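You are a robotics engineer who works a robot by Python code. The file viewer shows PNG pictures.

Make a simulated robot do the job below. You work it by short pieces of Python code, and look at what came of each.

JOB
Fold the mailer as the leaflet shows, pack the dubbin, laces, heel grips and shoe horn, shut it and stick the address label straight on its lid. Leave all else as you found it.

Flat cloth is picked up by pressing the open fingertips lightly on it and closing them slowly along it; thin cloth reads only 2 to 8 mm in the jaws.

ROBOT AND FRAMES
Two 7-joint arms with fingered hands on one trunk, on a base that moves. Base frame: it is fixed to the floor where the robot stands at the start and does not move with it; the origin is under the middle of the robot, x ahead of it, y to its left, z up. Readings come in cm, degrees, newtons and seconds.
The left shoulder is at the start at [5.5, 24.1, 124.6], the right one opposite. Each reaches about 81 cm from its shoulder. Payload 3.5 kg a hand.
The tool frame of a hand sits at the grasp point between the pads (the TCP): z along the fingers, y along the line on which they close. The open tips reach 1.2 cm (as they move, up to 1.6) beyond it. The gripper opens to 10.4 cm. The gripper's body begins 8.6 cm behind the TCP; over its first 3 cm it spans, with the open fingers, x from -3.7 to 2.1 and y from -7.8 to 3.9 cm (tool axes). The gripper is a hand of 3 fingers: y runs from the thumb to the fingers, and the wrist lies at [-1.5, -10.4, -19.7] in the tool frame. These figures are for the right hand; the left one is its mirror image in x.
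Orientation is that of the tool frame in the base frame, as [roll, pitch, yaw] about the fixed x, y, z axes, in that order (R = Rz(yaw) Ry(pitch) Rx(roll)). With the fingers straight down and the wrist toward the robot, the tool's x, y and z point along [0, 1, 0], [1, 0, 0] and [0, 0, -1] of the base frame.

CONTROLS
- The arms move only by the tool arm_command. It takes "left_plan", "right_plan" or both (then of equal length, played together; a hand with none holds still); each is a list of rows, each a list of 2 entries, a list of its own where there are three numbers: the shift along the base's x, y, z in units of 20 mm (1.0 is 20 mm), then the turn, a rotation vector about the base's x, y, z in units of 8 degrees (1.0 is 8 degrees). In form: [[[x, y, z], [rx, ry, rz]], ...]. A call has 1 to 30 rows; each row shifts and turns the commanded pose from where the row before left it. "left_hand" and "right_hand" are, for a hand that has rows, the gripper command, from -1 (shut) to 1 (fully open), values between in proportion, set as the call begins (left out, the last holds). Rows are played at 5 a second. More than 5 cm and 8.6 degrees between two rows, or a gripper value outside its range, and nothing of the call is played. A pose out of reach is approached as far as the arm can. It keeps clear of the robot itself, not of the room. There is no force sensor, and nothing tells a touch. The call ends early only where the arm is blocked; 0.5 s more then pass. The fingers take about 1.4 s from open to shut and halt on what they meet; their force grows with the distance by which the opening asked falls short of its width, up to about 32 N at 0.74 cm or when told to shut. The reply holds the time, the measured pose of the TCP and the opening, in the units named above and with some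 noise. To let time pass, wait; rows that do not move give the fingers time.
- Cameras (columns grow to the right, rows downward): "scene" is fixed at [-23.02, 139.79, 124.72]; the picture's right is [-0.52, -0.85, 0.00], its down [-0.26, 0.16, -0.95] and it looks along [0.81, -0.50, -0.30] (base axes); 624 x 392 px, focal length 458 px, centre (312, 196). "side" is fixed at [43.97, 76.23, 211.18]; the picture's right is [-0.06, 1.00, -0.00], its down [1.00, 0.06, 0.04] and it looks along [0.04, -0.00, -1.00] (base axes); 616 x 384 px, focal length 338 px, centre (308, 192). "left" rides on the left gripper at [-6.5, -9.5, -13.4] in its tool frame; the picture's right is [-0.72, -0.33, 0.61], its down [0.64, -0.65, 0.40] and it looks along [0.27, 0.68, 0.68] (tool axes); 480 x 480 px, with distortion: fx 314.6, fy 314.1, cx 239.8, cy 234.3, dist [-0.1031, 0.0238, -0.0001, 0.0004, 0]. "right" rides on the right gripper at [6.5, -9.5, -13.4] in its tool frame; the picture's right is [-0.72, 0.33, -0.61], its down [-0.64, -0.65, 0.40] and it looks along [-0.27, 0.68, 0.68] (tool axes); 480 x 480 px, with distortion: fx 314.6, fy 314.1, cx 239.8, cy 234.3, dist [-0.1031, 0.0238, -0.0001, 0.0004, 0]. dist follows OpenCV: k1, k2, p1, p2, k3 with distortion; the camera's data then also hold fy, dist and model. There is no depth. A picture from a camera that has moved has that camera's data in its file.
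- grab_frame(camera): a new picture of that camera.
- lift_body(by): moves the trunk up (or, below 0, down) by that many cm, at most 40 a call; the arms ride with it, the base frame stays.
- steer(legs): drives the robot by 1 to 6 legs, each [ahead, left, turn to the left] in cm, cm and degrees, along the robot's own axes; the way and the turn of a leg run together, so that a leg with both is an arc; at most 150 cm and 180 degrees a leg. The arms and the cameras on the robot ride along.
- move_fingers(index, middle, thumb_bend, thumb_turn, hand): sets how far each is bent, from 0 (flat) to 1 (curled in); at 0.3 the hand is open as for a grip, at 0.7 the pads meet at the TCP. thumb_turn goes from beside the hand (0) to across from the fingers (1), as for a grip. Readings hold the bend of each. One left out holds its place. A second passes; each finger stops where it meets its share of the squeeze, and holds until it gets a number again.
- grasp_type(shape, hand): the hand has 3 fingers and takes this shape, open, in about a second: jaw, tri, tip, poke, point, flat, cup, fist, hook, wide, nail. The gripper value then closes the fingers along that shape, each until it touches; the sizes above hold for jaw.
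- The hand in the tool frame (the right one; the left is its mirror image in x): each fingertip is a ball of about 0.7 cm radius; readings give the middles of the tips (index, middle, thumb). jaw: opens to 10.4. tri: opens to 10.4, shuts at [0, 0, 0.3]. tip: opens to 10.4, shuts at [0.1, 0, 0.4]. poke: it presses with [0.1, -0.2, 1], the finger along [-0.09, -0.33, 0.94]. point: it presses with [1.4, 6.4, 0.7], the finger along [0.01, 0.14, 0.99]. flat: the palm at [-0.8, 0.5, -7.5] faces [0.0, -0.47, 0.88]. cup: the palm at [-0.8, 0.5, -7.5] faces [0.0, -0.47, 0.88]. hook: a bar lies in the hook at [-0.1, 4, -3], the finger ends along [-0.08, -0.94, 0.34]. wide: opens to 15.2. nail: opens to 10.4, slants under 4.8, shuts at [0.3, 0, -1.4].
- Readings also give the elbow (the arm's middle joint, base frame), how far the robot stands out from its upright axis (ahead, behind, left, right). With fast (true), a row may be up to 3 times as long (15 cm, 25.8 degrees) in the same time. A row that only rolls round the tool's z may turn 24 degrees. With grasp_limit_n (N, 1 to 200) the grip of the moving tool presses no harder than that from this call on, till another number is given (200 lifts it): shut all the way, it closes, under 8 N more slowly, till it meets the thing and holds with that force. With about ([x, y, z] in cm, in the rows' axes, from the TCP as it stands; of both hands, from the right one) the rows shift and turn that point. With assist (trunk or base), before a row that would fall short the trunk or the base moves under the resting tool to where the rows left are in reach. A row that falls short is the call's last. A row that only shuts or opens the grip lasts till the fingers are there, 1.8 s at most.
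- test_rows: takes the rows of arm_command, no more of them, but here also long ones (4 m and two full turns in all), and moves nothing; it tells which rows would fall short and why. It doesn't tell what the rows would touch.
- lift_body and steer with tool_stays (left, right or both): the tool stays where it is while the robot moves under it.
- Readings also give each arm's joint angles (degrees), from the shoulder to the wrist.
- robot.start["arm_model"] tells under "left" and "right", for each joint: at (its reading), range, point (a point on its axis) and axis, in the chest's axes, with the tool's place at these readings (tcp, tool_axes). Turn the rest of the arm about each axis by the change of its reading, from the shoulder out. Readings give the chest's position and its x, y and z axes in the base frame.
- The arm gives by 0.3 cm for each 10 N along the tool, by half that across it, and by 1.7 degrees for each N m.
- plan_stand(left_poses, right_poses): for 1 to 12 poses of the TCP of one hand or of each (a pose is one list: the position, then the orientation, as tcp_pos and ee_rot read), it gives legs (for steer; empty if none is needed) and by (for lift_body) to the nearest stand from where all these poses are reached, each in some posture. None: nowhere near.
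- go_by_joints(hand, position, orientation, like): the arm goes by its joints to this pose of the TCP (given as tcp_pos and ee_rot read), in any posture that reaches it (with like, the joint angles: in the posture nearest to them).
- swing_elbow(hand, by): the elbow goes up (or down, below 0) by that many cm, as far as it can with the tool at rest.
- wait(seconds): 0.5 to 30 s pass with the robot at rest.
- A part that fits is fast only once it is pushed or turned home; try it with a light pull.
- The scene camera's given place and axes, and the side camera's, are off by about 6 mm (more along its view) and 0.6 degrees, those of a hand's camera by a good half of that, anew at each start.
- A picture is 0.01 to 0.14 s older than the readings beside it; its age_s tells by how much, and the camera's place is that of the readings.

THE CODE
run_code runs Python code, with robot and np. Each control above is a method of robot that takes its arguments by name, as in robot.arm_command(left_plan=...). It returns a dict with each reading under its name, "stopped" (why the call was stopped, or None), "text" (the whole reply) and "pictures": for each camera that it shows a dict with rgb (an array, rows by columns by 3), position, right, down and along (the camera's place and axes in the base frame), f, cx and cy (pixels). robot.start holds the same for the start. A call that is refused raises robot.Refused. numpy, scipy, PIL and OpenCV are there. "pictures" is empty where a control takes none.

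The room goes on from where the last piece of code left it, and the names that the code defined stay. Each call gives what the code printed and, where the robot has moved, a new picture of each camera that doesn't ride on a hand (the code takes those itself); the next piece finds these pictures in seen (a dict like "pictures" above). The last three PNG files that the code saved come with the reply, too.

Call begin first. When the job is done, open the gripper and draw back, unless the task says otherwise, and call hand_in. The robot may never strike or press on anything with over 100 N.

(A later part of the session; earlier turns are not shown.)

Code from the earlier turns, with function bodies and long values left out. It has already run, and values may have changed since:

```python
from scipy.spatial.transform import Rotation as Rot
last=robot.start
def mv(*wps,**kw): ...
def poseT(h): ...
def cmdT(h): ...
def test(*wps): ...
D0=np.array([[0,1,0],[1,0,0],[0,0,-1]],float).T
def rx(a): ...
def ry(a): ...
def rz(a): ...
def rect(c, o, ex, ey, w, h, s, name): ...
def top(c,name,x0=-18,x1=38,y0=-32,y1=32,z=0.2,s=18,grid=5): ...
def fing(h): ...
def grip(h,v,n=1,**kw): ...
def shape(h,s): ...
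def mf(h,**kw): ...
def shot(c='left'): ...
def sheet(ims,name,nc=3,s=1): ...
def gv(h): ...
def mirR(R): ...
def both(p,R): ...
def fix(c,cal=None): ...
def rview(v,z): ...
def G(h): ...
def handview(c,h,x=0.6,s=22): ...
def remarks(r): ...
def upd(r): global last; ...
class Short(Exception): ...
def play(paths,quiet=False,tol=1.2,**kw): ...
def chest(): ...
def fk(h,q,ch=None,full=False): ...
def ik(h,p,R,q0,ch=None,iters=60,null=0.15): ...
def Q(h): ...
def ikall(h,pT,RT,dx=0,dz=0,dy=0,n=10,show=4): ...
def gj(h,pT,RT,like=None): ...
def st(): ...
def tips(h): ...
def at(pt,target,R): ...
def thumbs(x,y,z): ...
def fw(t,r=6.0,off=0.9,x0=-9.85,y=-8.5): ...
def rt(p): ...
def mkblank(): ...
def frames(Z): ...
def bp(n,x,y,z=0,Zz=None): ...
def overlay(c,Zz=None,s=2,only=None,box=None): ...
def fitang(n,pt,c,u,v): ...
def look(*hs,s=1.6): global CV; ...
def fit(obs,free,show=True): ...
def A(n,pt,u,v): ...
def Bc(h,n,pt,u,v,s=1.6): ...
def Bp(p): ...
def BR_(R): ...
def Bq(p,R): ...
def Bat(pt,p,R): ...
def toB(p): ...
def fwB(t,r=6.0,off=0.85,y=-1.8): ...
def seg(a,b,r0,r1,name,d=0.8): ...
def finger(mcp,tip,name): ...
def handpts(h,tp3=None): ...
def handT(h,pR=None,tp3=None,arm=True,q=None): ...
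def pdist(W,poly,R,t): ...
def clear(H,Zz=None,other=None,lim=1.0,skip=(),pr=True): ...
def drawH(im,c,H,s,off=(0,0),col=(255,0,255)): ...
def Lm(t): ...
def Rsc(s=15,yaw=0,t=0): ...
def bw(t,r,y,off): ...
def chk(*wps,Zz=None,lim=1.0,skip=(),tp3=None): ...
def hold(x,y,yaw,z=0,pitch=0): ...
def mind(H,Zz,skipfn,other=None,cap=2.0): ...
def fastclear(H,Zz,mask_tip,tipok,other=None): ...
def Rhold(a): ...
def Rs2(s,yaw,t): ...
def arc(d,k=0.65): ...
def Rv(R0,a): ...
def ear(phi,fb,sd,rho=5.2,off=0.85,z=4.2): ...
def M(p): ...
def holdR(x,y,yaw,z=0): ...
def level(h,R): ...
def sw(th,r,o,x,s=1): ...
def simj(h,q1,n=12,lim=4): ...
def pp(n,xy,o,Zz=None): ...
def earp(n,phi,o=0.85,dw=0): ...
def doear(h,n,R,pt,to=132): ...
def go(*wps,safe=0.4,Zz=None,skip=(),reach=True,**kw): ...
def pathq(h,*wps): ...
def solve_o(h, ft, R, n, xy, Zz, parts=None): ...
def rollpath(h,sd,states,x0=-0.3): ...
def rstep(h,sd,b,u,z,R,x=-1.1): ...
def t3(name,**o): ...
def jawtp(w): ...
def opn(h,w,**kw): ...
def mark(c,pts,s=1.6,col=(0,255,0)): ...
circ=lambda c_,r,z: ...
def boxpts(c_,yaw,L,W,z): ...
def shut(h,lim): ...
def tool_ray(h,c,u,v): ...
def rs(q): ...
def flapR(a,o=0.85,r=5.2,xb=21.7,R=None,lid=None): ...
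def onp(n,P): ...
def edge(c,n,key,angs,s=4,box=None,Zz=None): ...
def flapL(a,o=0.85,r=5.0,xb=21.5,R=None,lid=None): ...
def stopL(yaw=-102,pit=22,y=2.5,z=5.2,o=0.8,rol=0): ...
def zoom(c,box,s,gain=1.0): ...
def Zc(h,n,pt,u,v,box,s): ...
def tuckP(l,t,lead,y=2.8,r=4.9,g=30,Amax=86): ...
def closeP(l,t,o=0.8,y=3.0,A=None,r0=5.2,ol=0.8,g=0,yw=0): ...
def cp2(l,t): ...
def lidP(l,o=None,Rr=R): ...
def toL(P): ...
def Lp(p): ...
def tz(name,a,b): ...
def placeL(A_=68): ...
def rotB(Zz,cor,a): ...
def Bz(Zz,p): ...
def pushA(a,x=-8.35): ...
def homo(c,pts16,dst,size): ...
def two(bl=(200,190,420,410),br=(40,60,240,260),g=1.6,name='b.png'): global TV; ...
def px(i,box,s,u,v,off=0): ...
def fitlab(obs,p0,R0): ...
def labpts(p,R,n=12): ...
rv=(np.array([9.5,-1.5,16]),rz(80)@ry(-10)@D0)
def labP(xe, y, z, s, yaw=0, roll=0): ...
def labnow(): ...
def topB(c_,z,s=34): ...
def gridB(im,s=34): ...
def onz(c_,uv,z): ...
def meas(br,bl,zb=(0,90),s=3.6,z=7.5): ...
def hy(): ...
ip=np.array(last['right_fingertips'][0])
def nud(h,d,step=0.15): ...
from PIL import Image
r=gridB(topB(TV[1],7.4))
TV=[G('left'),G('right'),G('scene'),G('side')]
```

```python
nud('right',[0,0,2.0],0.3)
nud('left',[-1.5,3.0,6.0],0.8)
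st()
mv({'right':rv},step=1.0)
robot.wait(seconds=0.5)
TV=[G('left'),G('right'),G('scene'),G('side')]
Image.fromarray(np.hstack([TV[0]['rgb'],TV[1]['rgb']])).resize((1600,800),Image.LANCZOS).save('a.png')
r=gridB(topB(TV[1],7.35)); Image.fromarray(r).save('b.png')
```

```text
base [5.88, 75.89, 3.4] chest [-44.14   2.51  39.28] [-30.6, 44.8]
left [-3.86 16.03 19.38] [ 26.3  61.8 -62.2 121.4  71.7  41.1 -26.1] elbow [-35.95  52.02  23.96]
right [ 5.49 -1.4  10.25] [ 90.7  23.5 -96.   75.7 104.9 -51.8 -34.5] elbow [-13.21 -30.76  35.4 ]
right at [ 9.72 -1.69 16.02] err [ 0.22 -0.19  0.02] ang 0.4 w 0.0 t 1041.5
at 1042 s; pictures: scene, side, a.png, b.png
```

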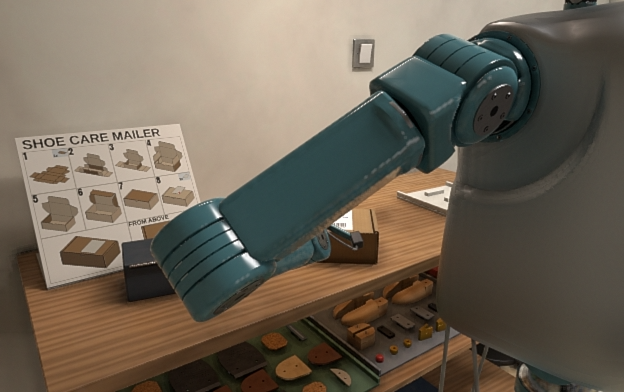

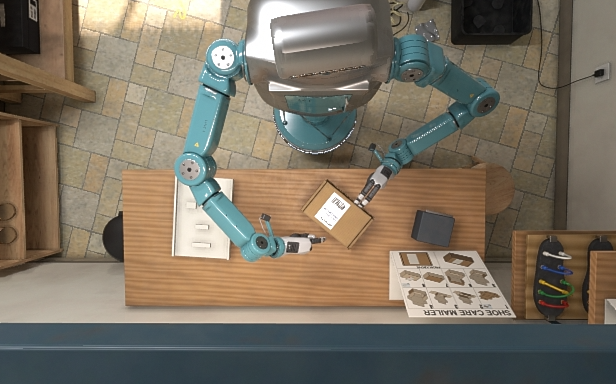

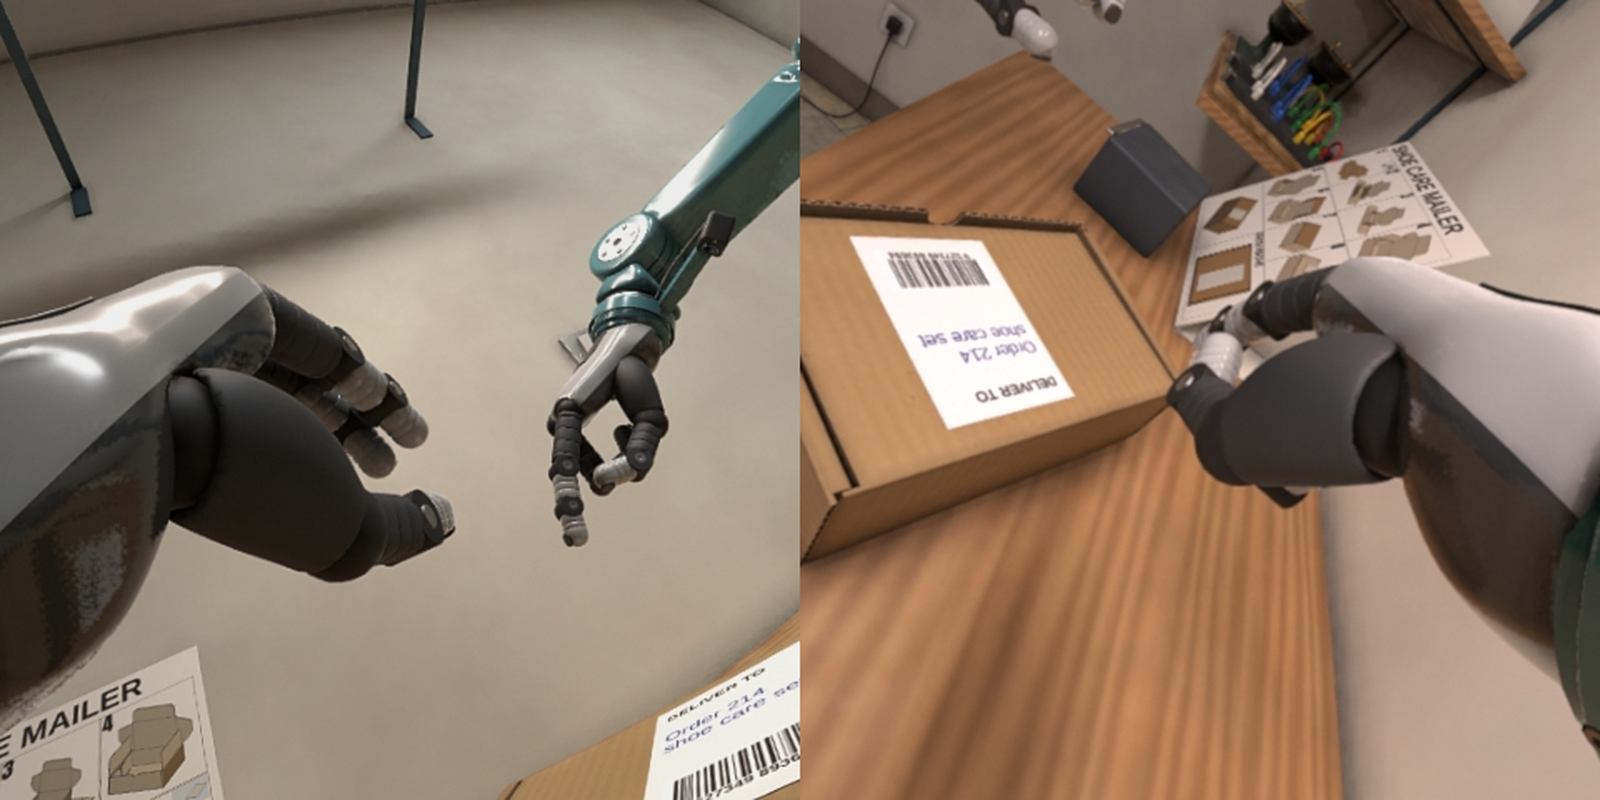

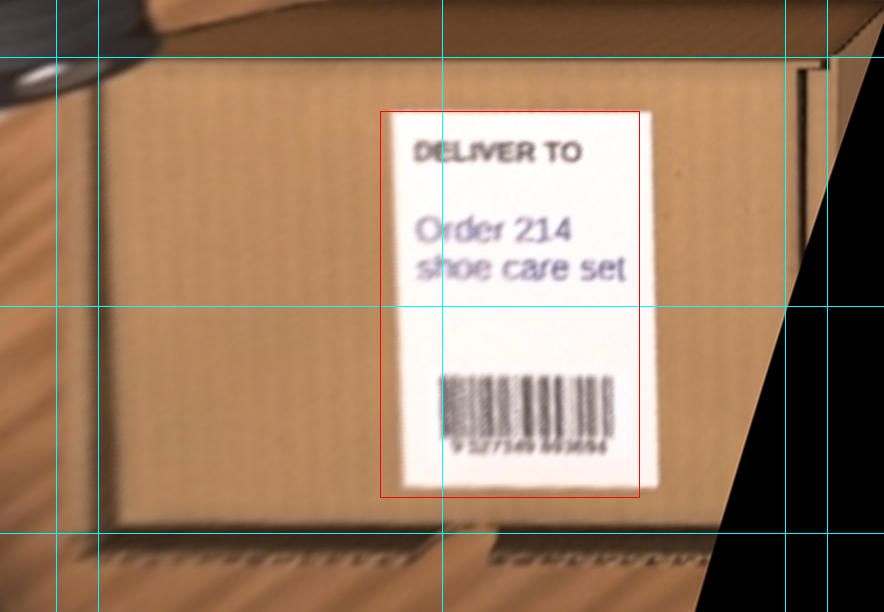

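```python
Rpin=rz(80)@ry(4)@D0
def tipto(b,step=0.8,quiet=True):
    p=Bp(*b) if False else None
import inspect
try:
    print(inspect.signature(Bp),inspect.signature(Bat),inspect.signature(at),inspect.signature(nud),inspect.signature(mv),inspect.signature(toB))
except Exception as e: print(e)
print(Bp([0,0,0]) if True else 0)
```

```text
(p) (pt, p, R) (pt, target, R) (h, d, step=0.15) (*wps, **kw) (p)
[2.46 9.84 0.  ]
at 1042 s; pictures: none, as the robot has not moved
```

```python
ip2=np.array([1.45,6.33,0.])
def tipto(b,step=0.8):
    p=Bp(b)-Rpin@ip2
    mv({'right':(p,Rpin)},step=step,quiet=True)
def tz():
    c=cmdT('right'); 
    return np.round(toB(tips('right')[0]),2), np.round(toB(c[0]+c[1]@ip2),2), np.round(toB(poseT('right')[0]+poseT('right')[1]@ip2),2)
tipto([0.1,-2.05,11.5],1.0); print(tz())
tipto([0.1,-2.05,8.7],0.4); print(tz())
I0=G('right')
for z in (8.3,8.1,7.9,7.7):
    tipto([0.1,-2.05,z],0.1); print(z,tz())
TV=[G('left'),G('right'),G('scene'),G('side')]
Image.fromarray(np.hstack([I0['rgb'],TV[1]['rgb']])).resize((1600,800),Image.LANCZOS).save('a.png')
```

```text
(array([ 0.42, -2.18, 11.6 ]), array([ 0.1 , -2.05, 11.5 ]), array([ 0.39, -2.13, 11.56]))
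(array([ 0.45, -2.08,  8.95]), array([ 0.1 , -2.05,  8.7 ]), array([ 0.42, -2.04,  8.91]))
8.3 (array([ 0.37, -2.04,  8.36]), array([ 0.1 , -2.05,  8.3 ]), array([ 0.34, -2.  ,  8.32]))
8.1 (array([ 0.36, -2.21,  8.33]), array([ 0.1 , -2.05,  8.1 ]), array([ 0.32, -2.16,  8.29]))
7.9 (array([ 0.19, -2.09,  8.06]), array([ 0.1 , -2.05,  7.9 ]), array([ 0.15, -2.04,  8.02]))
7.7 (array([ 0.34, -2.22,  8.03]), array([ 0.1 , -2.05,  7.7 ]), array([ 0.3 , -2.17,  7.99]))
at 1049 s; pictures: scene, side, a.png
```

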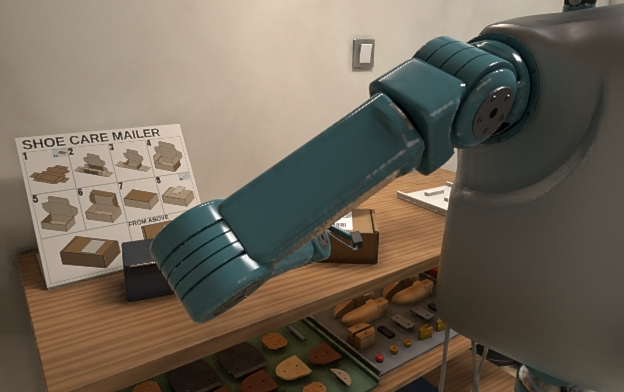

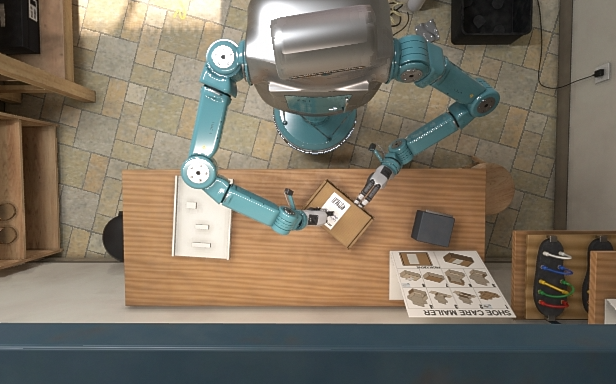

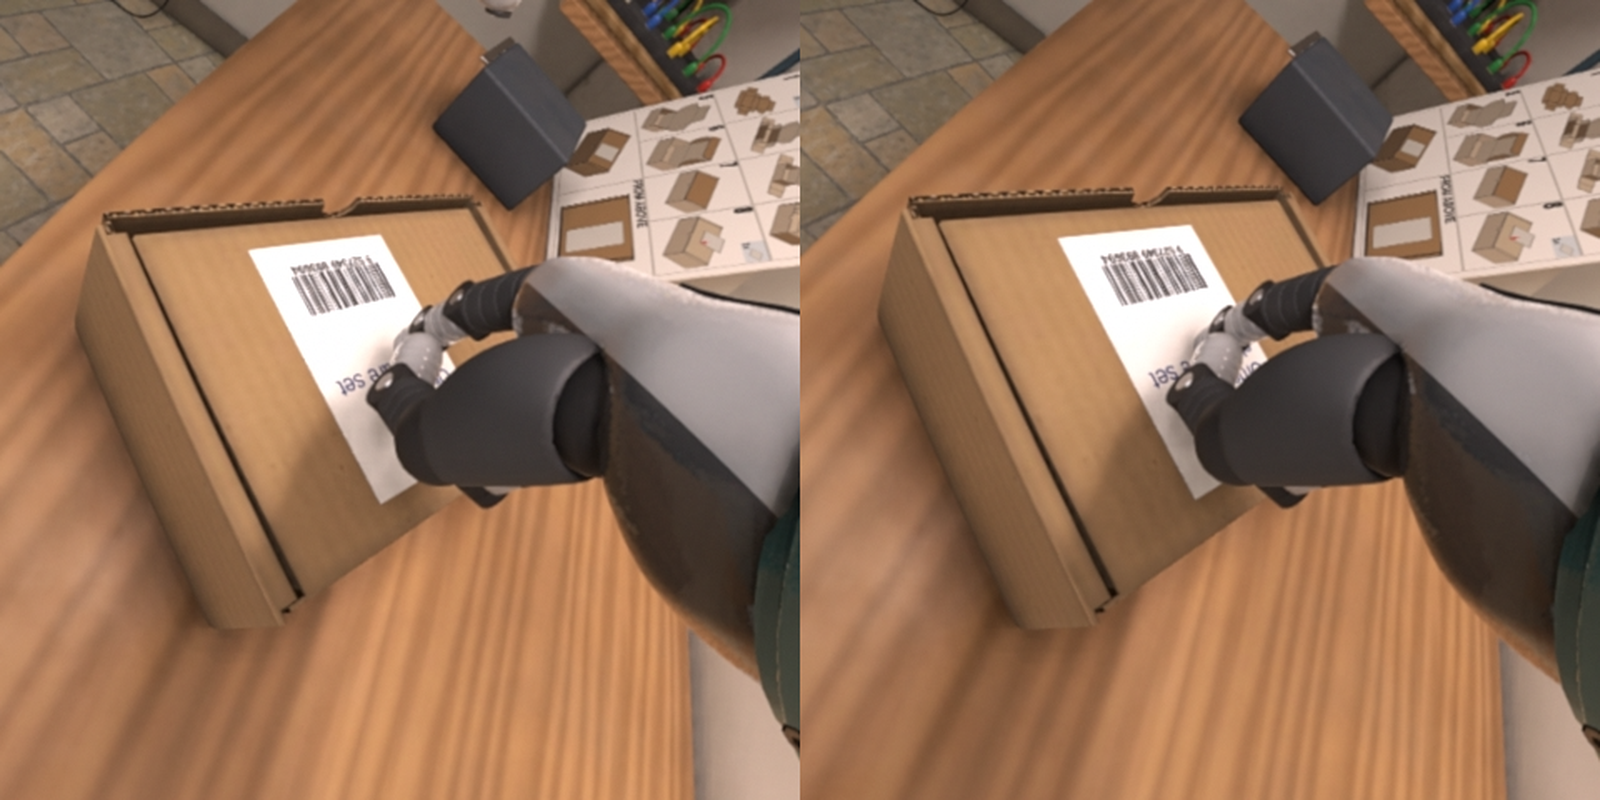

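```python
for z in (7.5,7.3):
    tipto([0.1,-2.05,z],0.1); print(z,tz())
upd(robot.wait(seconds=1.5)); print(tz())
TV=[G('left'),G('right'),G('scene'),G('side')]
Image.fromarray(np.hstack([I0['rgb'],TV[1]['rgb']])).resize((1600,800),Image.LANCZOS).save('a.png')
```

```text
7.5 (array([ 0.42, -2.14,  7.95]), array([ 0.1 , -2.05,  7.5 ]), array([ 0.38, -2.09,  7.9 ]))
7.3 (array([ 0.32, -2.23,  8.07]), array([ 0.1 , -2.05,  7.3 ]), array([ 0.29, -2.14,  7.98]))
(array([ 0.34, -2.08,  7.98]), array([ 0.1 , -2.05,  7.3 ]), array([ 0.28, -2.16,  8.05]))
at 1052 s; pictures: scene, side, a.png
```

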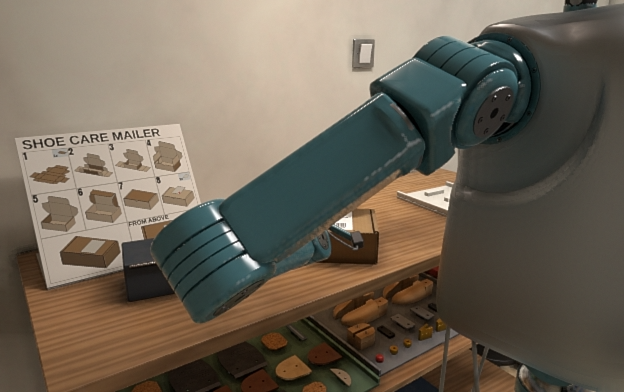

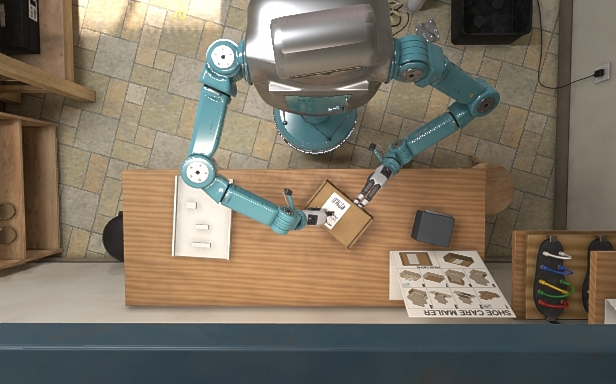

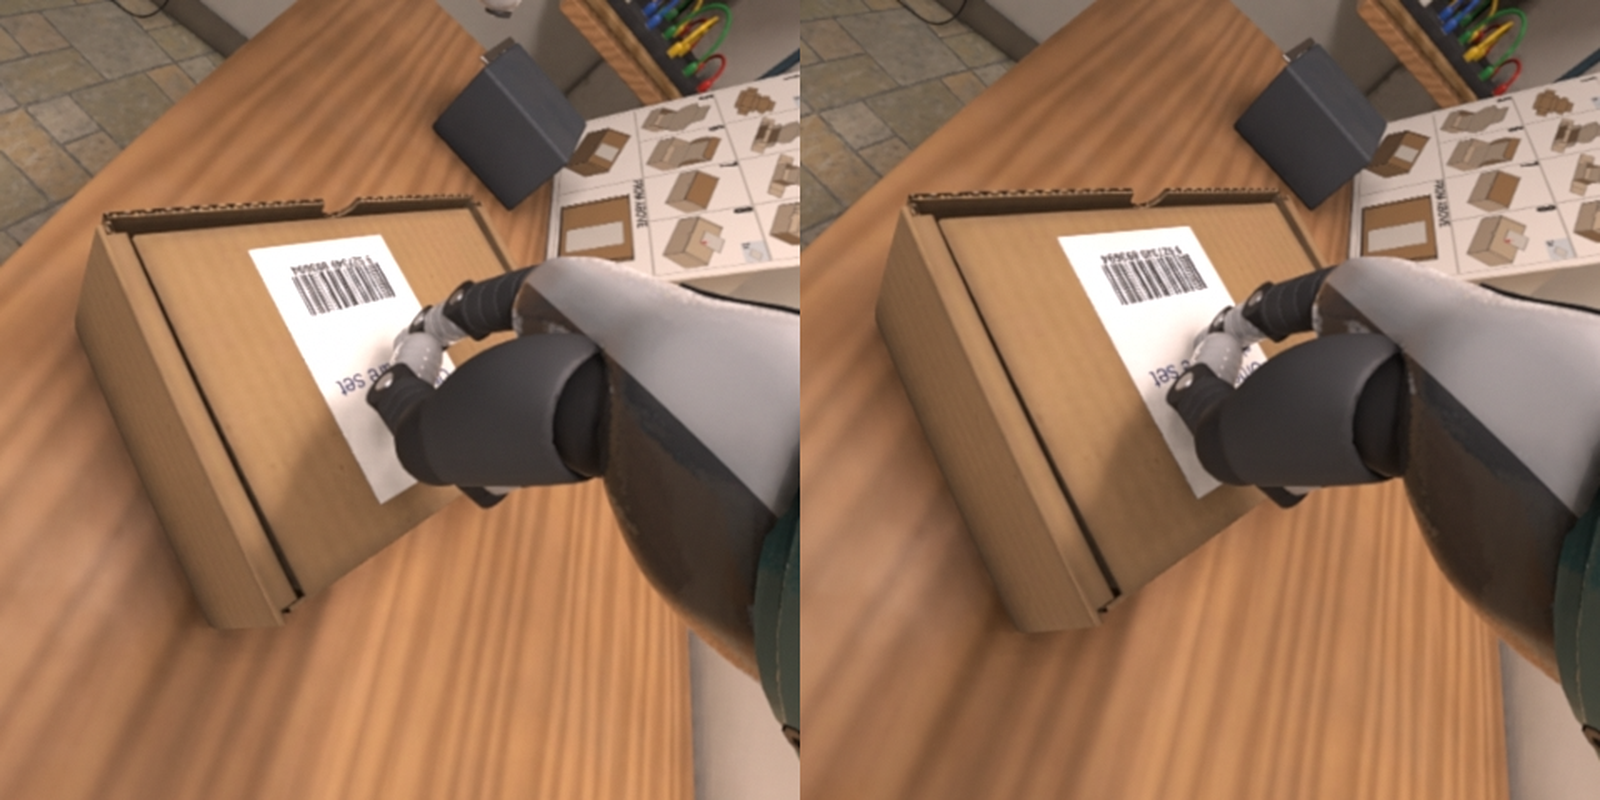

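```python
tipto([0.1,-2.05,9.5],0.4)
pL,RL=cmdT('left'); print(pL,np.round(RL,2))
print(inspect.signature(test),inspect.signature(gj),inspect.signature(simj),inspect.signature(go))
for d in ([2,6,3],[4,8,4],[3,10,6]):
    try:
        print(d, test({'left':(pL+np.array(d),RL)}))
    except Exception as e: print('err',e)
```

```text
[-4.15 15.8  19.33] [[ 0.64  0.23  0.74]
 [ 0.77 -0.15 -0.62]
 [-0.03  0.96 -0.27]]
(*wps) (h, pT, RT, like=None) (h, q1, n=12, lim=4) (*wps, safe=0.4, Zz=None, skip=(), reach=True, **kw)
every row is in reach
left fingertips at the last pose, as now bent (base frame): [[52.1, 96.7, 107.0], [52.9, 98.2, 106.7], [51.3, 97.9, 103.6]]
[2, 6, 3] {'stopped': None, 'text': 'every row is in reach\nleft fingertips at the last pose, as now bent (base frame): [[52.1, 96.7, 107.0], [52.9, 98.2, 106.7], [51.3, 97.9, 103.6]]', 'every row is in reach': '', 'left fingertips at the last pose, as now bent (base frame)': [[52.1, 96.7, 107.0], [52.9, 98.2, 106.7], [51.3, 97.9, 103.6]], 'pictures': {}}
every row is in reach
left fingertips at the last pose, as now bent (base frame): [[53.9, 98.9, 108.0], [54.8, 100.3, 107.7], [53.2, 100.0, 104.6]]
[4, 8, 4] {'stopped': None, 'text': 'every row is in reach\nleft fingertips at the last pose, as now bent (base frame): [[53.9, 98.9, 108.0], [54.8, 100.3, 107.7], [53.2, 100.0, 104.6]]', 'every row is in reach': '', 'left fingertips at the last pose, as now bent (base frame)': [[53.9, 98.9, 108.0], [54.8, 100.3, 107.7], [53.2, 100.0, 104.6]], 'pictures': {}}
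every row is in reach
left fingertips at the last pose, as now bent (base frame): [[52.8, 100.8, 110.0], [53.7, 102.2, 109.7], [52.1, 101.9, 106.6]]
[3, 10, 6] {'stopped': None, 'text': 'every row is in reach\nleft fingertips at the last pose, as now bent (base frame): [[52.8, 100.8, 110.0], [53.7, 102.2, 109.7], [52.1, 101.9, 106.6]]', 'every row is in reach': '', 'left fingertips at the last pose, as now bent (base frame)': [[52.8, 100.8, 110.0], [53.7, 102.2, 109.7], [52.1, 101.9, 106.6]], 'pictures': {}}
at 1054 s; pictures: scene, side
```

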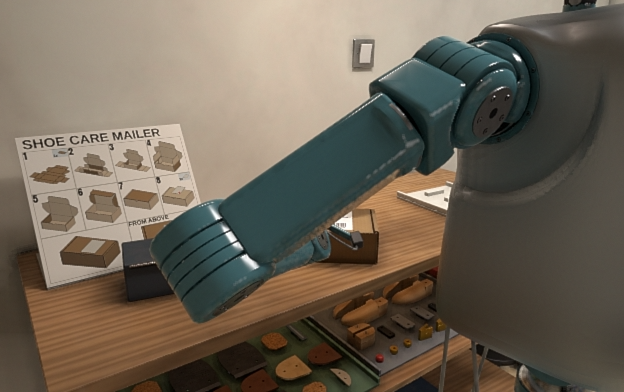

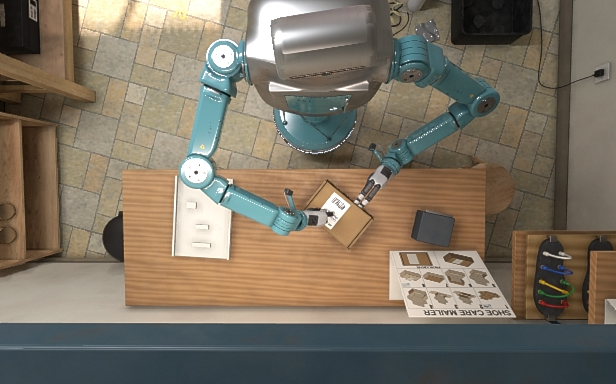

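```python
mv({'left':(pL+np.array([3,10,6.]),RL)},step=1.0)
st()
def press(x,y,depth=0.6,dwell=0.6):
    zc=8.03+0.025*x
    tipto([x-0.2,y+0.08,9.3],0.8)
    tipto([x-0.2,y+0.08,zc+0.15],0.3)
    tipto([x-0.2,y+0.08,zc-depth],0.15)
    upd(robot.wait(seconds=dwell)); print((x,y),tz())
    tipto([x-0.2,y+0.08,9.3],0.4)
press(-4.0,-2.05)
TV=[G('left'),G('right'),G('scene'),G('side')]
Image.fromarray(np.hstack([TV[0]['rgb'],TV[1]['rgb']])).resize((1600,800),Image.LANCZOS).save('a.png')
```

```text
left at [-0.97 25.88 25.39] err [0.18 0.08 0.06] ang 0.2 w 2.17 t 1056.6
base [5.88, 75.89, 3.4] chest [-44.17   2.53  39.11] [-30.6, 44.8]
left [-0.97 25.88 25.39] [ 31.5  78.9 -56.9 119.4  67.8  43.3  -2.1] elbow [-37.68  56.    32.24]
right [1.77 1.53 9.95] [  93.1   23.2 -100.1   85.5   99.9  -46.7  -22.7] elbow [-13.04 -30.59  36.11]
(-4.0, -2.05) (array([-3.91, -2.06,  7.74]), array([-4.2 , -1.97,  7.33]), array([-4.03, -1.95,  7.79]))
at 1063 s; pictures: scene, side, a.png
```

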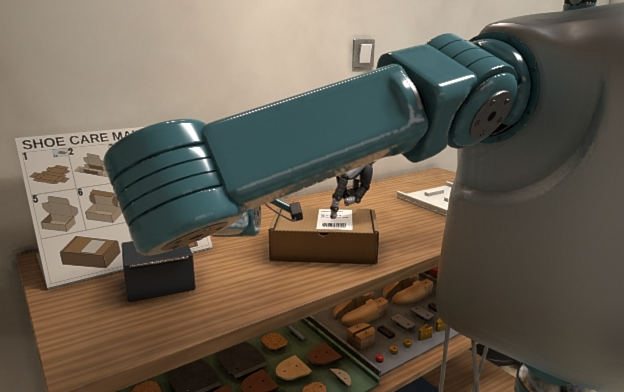

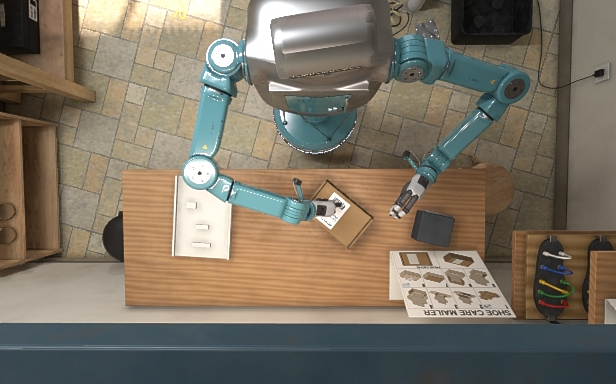

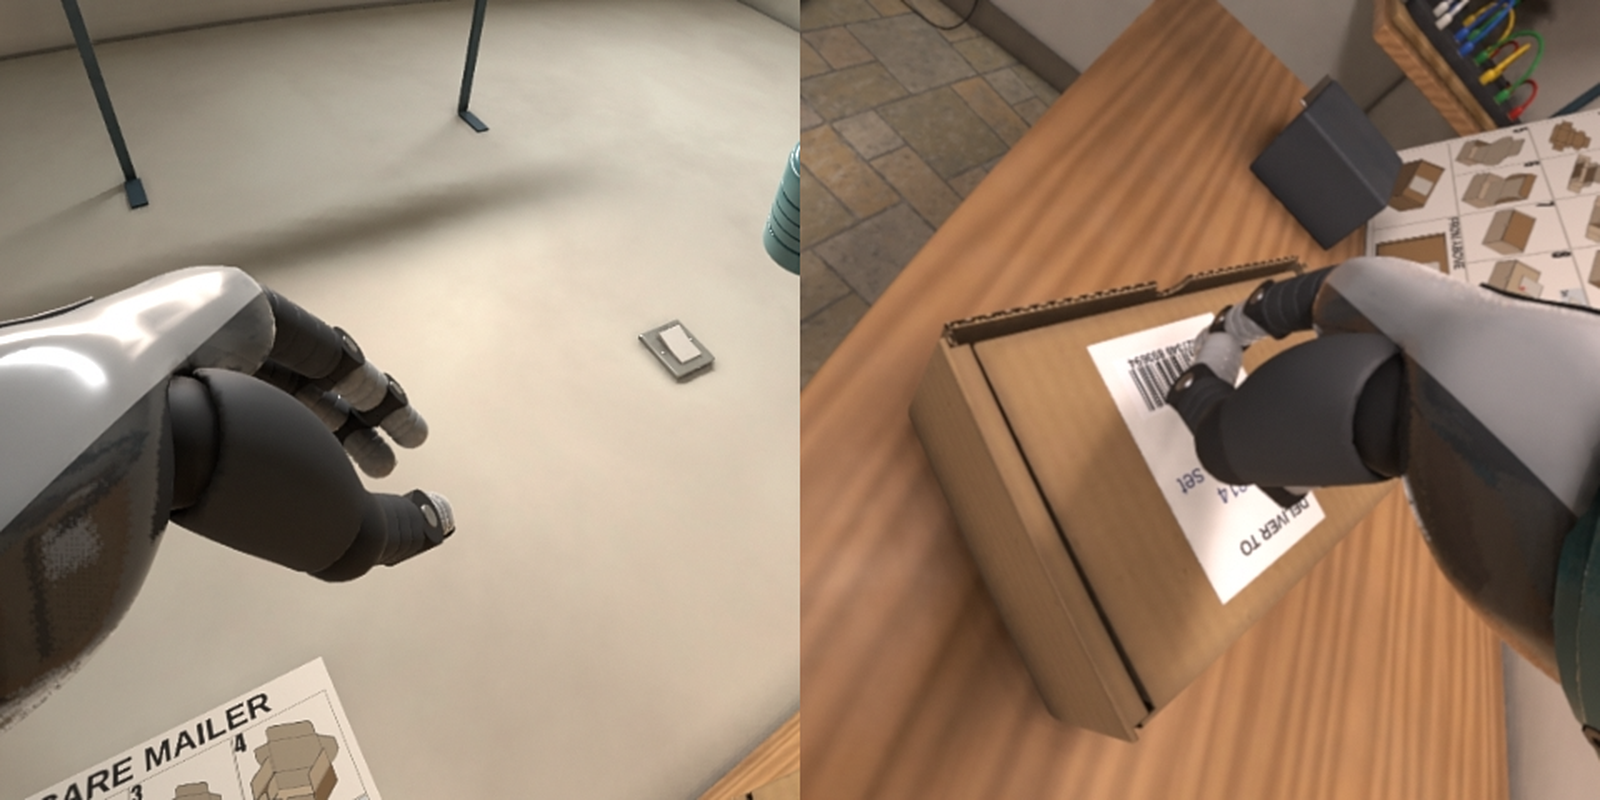

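```python
for x,y in [(-4.2,-4.7),(0.1,-4.7),(4.4,-4.7),(4.4,-2.05),(4.4,0.55),(0.1,0.55),(-4.2,0.55)]:
    press(x,y,depth=0.6,dwell=0.6)
TV=[G('left'),G('right'),G('scene'),G('side')]
Image.fromarray(TV[1]['rgb']).resize((900,900),Image.LANCZOS).save('a.png')
```

```text
(-4.2, -4.7) (array([-4.03, -4.69,  7.69]), array([-4.4 , -4.62,  7.32]), array([-4.15, -4.58,  7.74]))
(0.1, -4.7) (array([ 0.29, -4.75,  7.96]), array([-0.1 , -4.62,  7.43]), array([ 0.17, -4.64,  8.01]))
(4.4, -4.7) (array([ 4.6 , -4.6 ,  8.16]), array([ 4.2 , -4.62,  7.54]), array([ 4.56, -4.63,  8.12]))
(4.4, -2.05) (array([ 4.44, -2.11,  8.19]), array([ 4.2 , -1.97,  7.54]), array([ 4.37, -2.13,  8.18]))
(4.4, 0.55) (array([4.46, 0.56, 8.13]), array([4.2 , 0.63, 7.54]), array([4.39, 0.54, 8.12]))
(0.1, 0.55) (array([0.24, 0.64, 7.88]), array([-0.1 ,  0.63,  7.43]), array([0.26, 0.65, 7.88]))
(-4.2, 0.55) (array([-4.05,  0.72,  7.83]), array([-4.4 ,  0.63,  7.32]), array([-4.05,  0.7 ,  7.9 ]))
at 1104 s; pictures: scene, side, a.png
```

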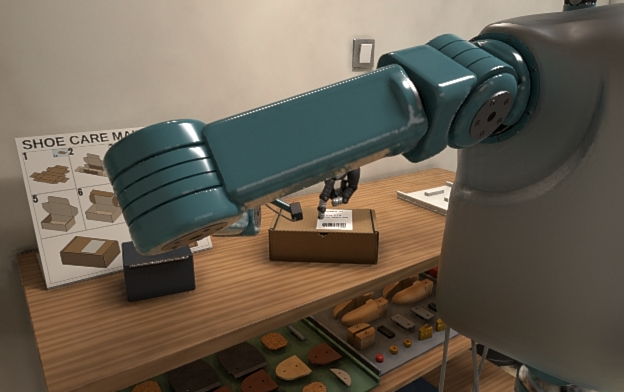

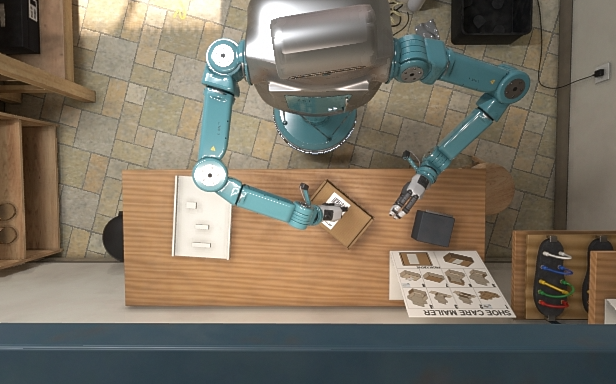

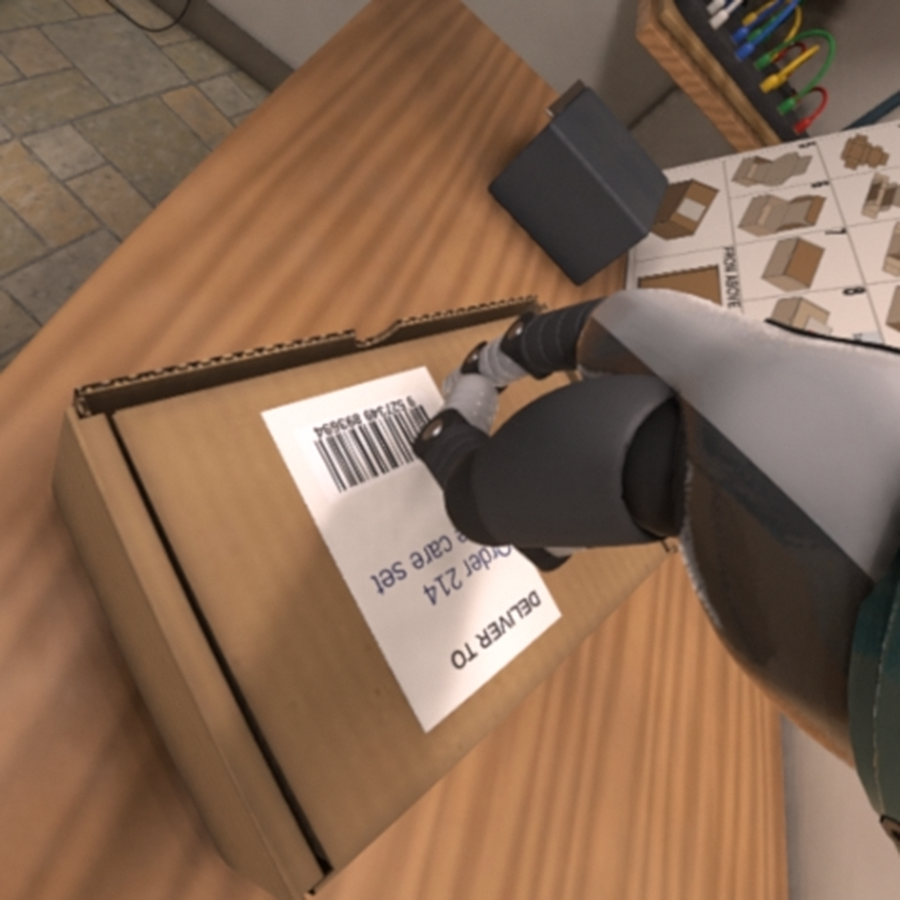

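```python
tipto([-4.2,0.55,11],0.6)
mv({'right':rv},step=1.2,quiet=True); upd(robot.wait(seconds=0.5))
V0=G('right')
tipto([-0.1,-2.4,10.5],1.2)
tipto([-0.1,-2.4,8.3],0.4)
tipto([-0.1,-2.4,7.72],0.1); print(tz())
tipto([-0.1,-1.4,7.72],0.12); print(tz())
tipto([-0.1,-1.4,10.5],0.4)
mv({'right':rv},step=1.2,quiet=True); upd(robot.wait(seconds=0.5))
V1=G('right')
Image.fromarray(np.hstack([gridB(topB(V0,7.3)),gridB(topB(V1,7.3))])).save('b.png')
```

```text
(array([ 0.22, -2.24,  7.94]), array([-0.1 , -2.4 ,  7.72]), array([ 0.15, -2.23,  7.95]))
(array([ 0.28, -1.53,  7.87]), array([-0.1 , -1.4 ,  7.72]), array([ 0.15, -1.43,  7.96]))
at 1120 s; pictures: scene, side, b.png
```

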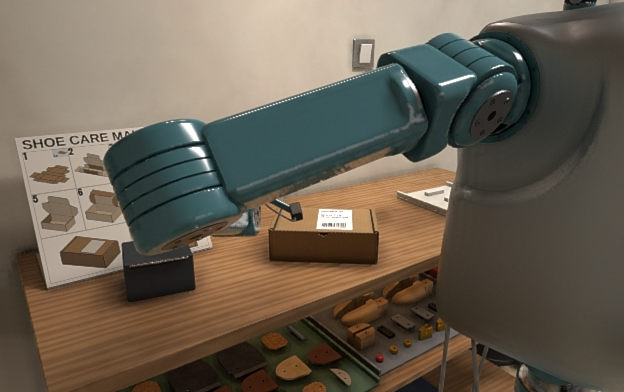

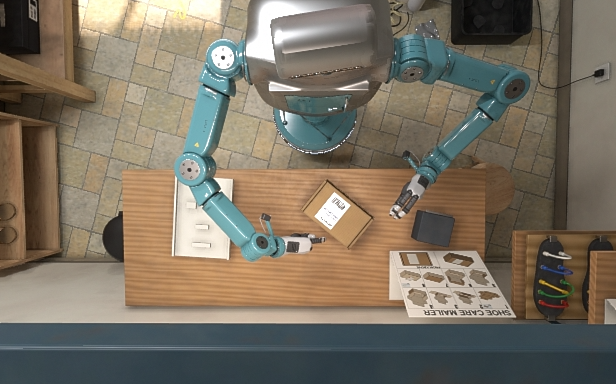

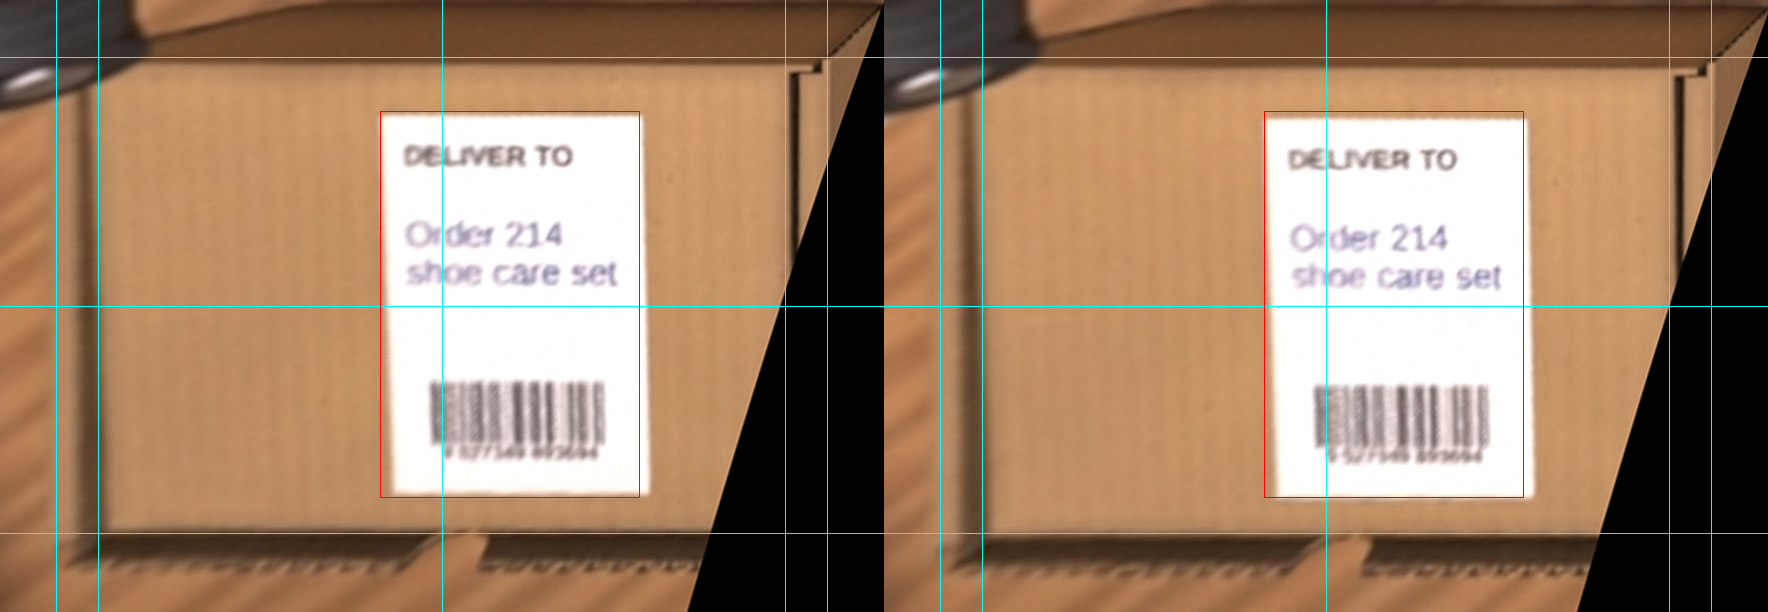

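```python
tipto([0.3,-2.0,10.5],1.2)
press(0.5,-2.05,depth=0.95,dwell=2.0)
tipto([0.3,-2.0,12],0.8)
mv({'right':rv},step=1.2,quiet=True); upd(robot.wait(seconds=0.5))
TV=[G('left'),G('right'),G('scene'),G('side')]
Image.fromarray(gridB(topB(TV[1],7.3))).save('b.png')
a=Image.fromarray(TV[2]['rgb'][185:285,250:400]).resize((900,600),Image.LANCZOS)
b=Image.fromarray(TV[3]['rgb'][165:265,285:390]).resize((630,600),Image.LANCZOS)
Image.fromarray(np.hstack([np.array(a),np.array(b)])).save('a.png')
```

```text
(0.5, -2.05) (array([ 0.48, -1.71,  8.04]), array([ 0.3 , -1.97,  7.09]), array([ 0.54, -1.74,  8.03]))
at 1134 s; pictures: scene, side, b.png, a.png
```

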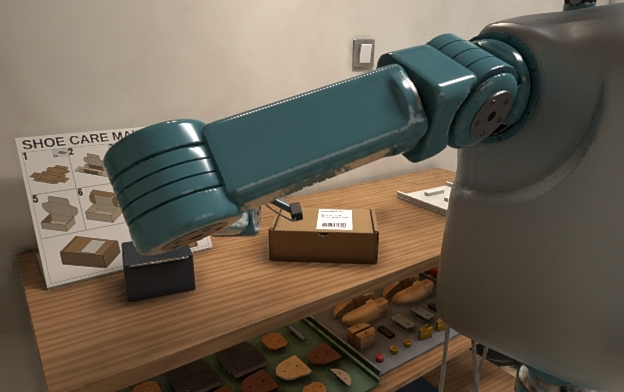

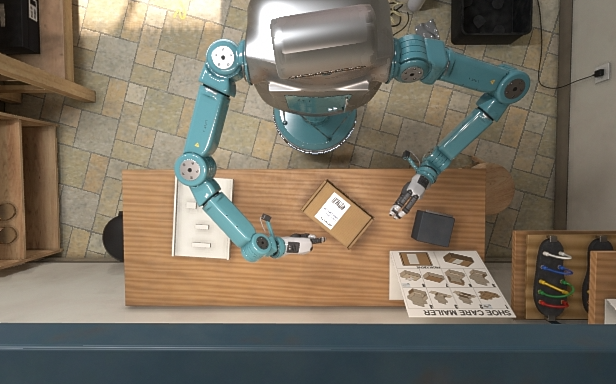

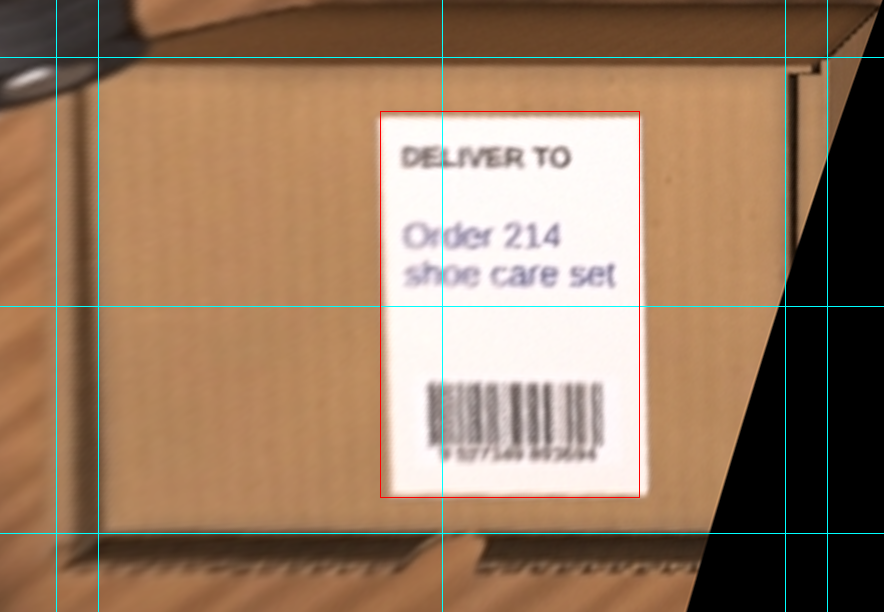

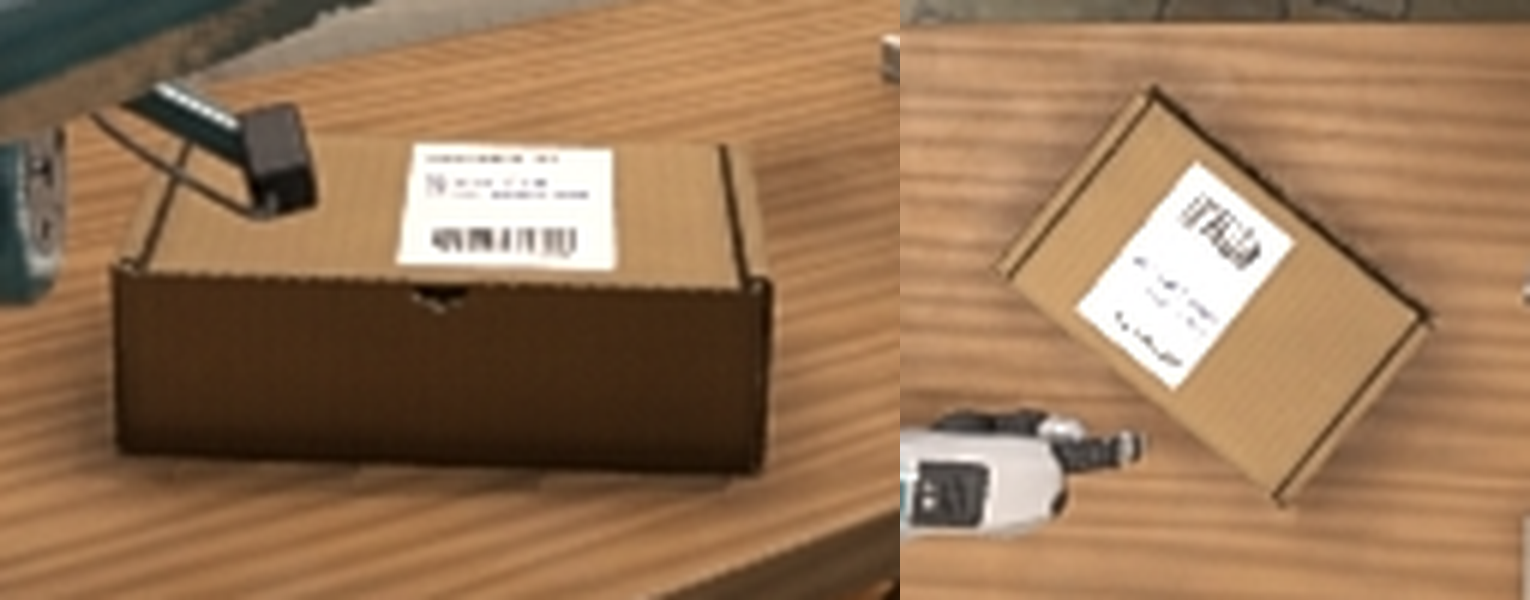

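```python
pR,RR=cmdT('right')
w=[{'right':(np.array([4.,-8.,21.]),RR)},{'right':(np.array([-3.,-16.,24.]),RR)}]
r=test(*w)
if 'every row is in reach' in r['text']:
    mv(*w,step=1.2)
upd(robot.grasp_type(shape='jaw',hand='right'))
upd(robot.grasp_type(shape='jaw',hand='left'))
z=[[[0,0,0],[0,0,0]]]*4
upd(robot.arm_command(left_plan=z,right_plan=z,left_hand=1,right_hand=1))
upd(robot.wait(seconds=3))
st(); print(last['text'][:900])
TV=[G('left'),G('right'),G('scene'),G('side')]
Image.fromarray(np.hstack([TV[0]['rgb'],TV[1]['rgb']])).resize((1600,800),Image.LANCZOS).save('a.png')
s0=robot.start['pictures']
A=np.hstack([s0['side']['rgb'][130:330,90:616],TV[3]['rgb'][130:330,90:616]])
B=np.hstack([s0['scene']['rgb'][110:392,0:526],TV[2]['rgb'][110:392,0:526]])
Image.fromarray(np.vstack([A,B])).resize((1736,795),Image.LANCZOS).save('b.png')
```

```text
every row is in reach
right fingertips at the last pose, as now bent (base frame): [[52.0, 66.1, 107.1], [53.4, 58.1, 111.5], [51.2, 62.6, 109.2]]
Traceback (most recent call last):
  File "code5", line 43, in mvW
    def mvW(wps,step=3,ang=7,**kw): return play(mkpaths(wps,step,ang),**kw)
                                           ~~~~^^^^^^^^^^^^^^^^^^^^^^^^^^^^
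  File "code13", line 20, in play
    bad=r.get('stopped') or any(np.linalg.norm(pose(h)[0]-cmd[h][0])>tol or np.degrees(Rot.from_matrix(pose(h)[1]@cmd[h][1].T).magnitude())>5 for h in paths)
                            ~~~^^^^^^^^^^^^^^^^^^^^^^^^^^^^^^^^^^^^^^^^^^^^^^^^^^^^^^^^^^^^^^^^^^^^^^^^^^^^^^^^^^^^^^^^^^^^^^^^^^^^^^^^^^^^^^^^^^^^^^^^^^^^^^
  File "code13", line 20, in <genexpr>
    bad=r.get('stopped') or any(np.linalg.norm(pose(h)[0]-cmd[h][0])>tol or np.degrees(Rot.from_matrix(pose(h)[1]@cmd[h][1].T).magnitude())>5 for h in paths)
                                               ~~~~^^^
  File "code3", line 10, in pose
    def pose(h): return np.array(last[h+'_tcp_pos'],float),RR(last[h+'_ee_rot'])
                                                           ~~^^^^^^^^^^^^^^^^^^^
TypeError: 'numpy.ndarray' object is not callable
at 1138 s; pictures: scene, side
```

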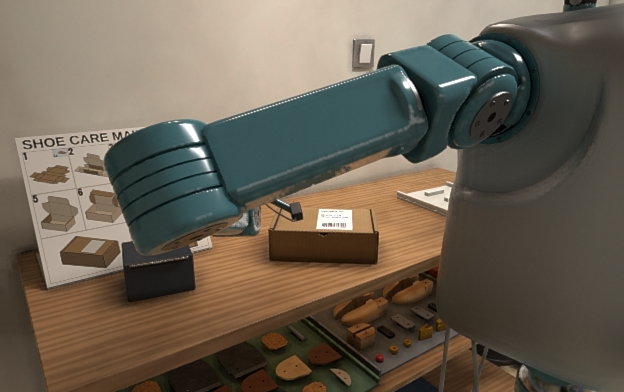

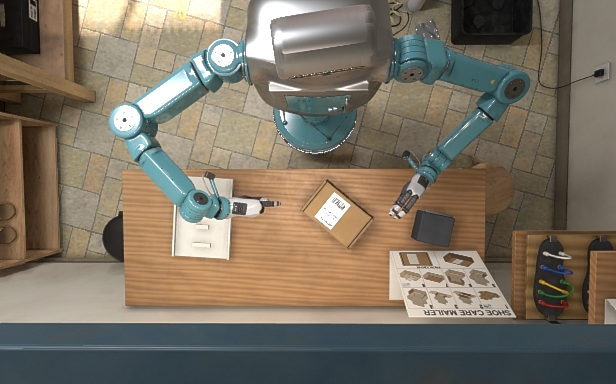

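```python
def RR(e): return Rot.from_euler('xyz',e,degrees=True).as_matrix()
upd(robot.grasp_type(shape='jaw',hand='right'))
upd(robot.grasp_type(shape='jaw',hand='left'))
z=[[[0,0,0],[0,0,0]]]*4
upd(robot.arm_command(left_plan=z,right_plan=z,left_hand=1,right_hand=1))
upd(robot.wait(seconds=3))
st(); print(last['text'][:1200])
TV=[G('left'),G('right'),G('scene'),G('side')]
Image.fromarray(np.hstack([TV[0]['rgb'],TV[1]['rgb']])).resize((1600,800),Image.LANCZOS).save('a.png')
s0=robot.start['pictures']
A_=np.hstack([s0['side']['rgb'][130:330,90:616],TV[3]['rgb'][130:330,90:616]])
B_=np.hstack([s0['scene']['rgb'][110:392,0:526],TV[2]['rgb'][110:392,0:526]])
Image.fromarray(np.vstack([A_,B_])).resize((1736,795),Image.LANCZOS).save('b.png')
```

```text
base [5.88, 75.89, 3.4] chest [-44.02   2.55  39.  ] [-30.6, 44.8]
left [-0.83 25.7  25.43] [ 31.5  78.9 -56.9 119.3  67.8  43.3  -2.1] elbow [-37.46  55.89  31.79]
right [ -2.89 -16.09  24.08] [ 95.7  62.9 -82.9 106.5 121.5 -58.8 -43.3] elbow [-25.67 -46.87  38.83]
t: 1143.5
left_tcp_pos: [52.27, 101.75, 107.43]
left_ee_rot: [105.5, 1.7, 53.7]
left_width: 9.75
left_shape: jaw
left_bend: [0.31, 0.3, 0.34, 0.97]
left_fingertips: [[-0.54, 5.7, 0.36], [1.06, 5.99, 0.41], [0.05, -6.0, 0.16]]
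left_joint angles: [31.5, 78.9, -56.9, 119.3, 67.8, 43.3, -2.1]
left_elbow: [13.96, 129.78, 113.79]
right_tcp_pos: [52.62, 59.91, 106.08]
right_ee_rot: [170.0, -0.1, 173.3]
right_width: 9.6
right_shape: jaw
right_bend: [0.31, 0.31, 0.33, 0.97]
right_fingertips: [[0.62, 5.88, 0.09], [-1.06, 5.8, 0.33], [0.0, -5.9, 0.22]]
right_joint angles: [95.7, 62.9, -82.9, 106.5, 121.5, -58.8, -43.3]
right_elbow: [31.65, 27.87, 120.83]
trunk travel left (down, up): [-30.6, 44.8]
robot x, y, heading: [5.88, 75.89, 3.4]
stands out: [51.3, 24.0, 60.1, 56.3]
chest position: [10.48, 76.15, 121.0]
chest axes: [[0.9905, 0.0608, -0.1237], [-0.0612, 0.9981, 0.0], [0.1235, 0.0076, 0.9923]]
at 1144 s; pictures: scene, side, a.png, b.png
```

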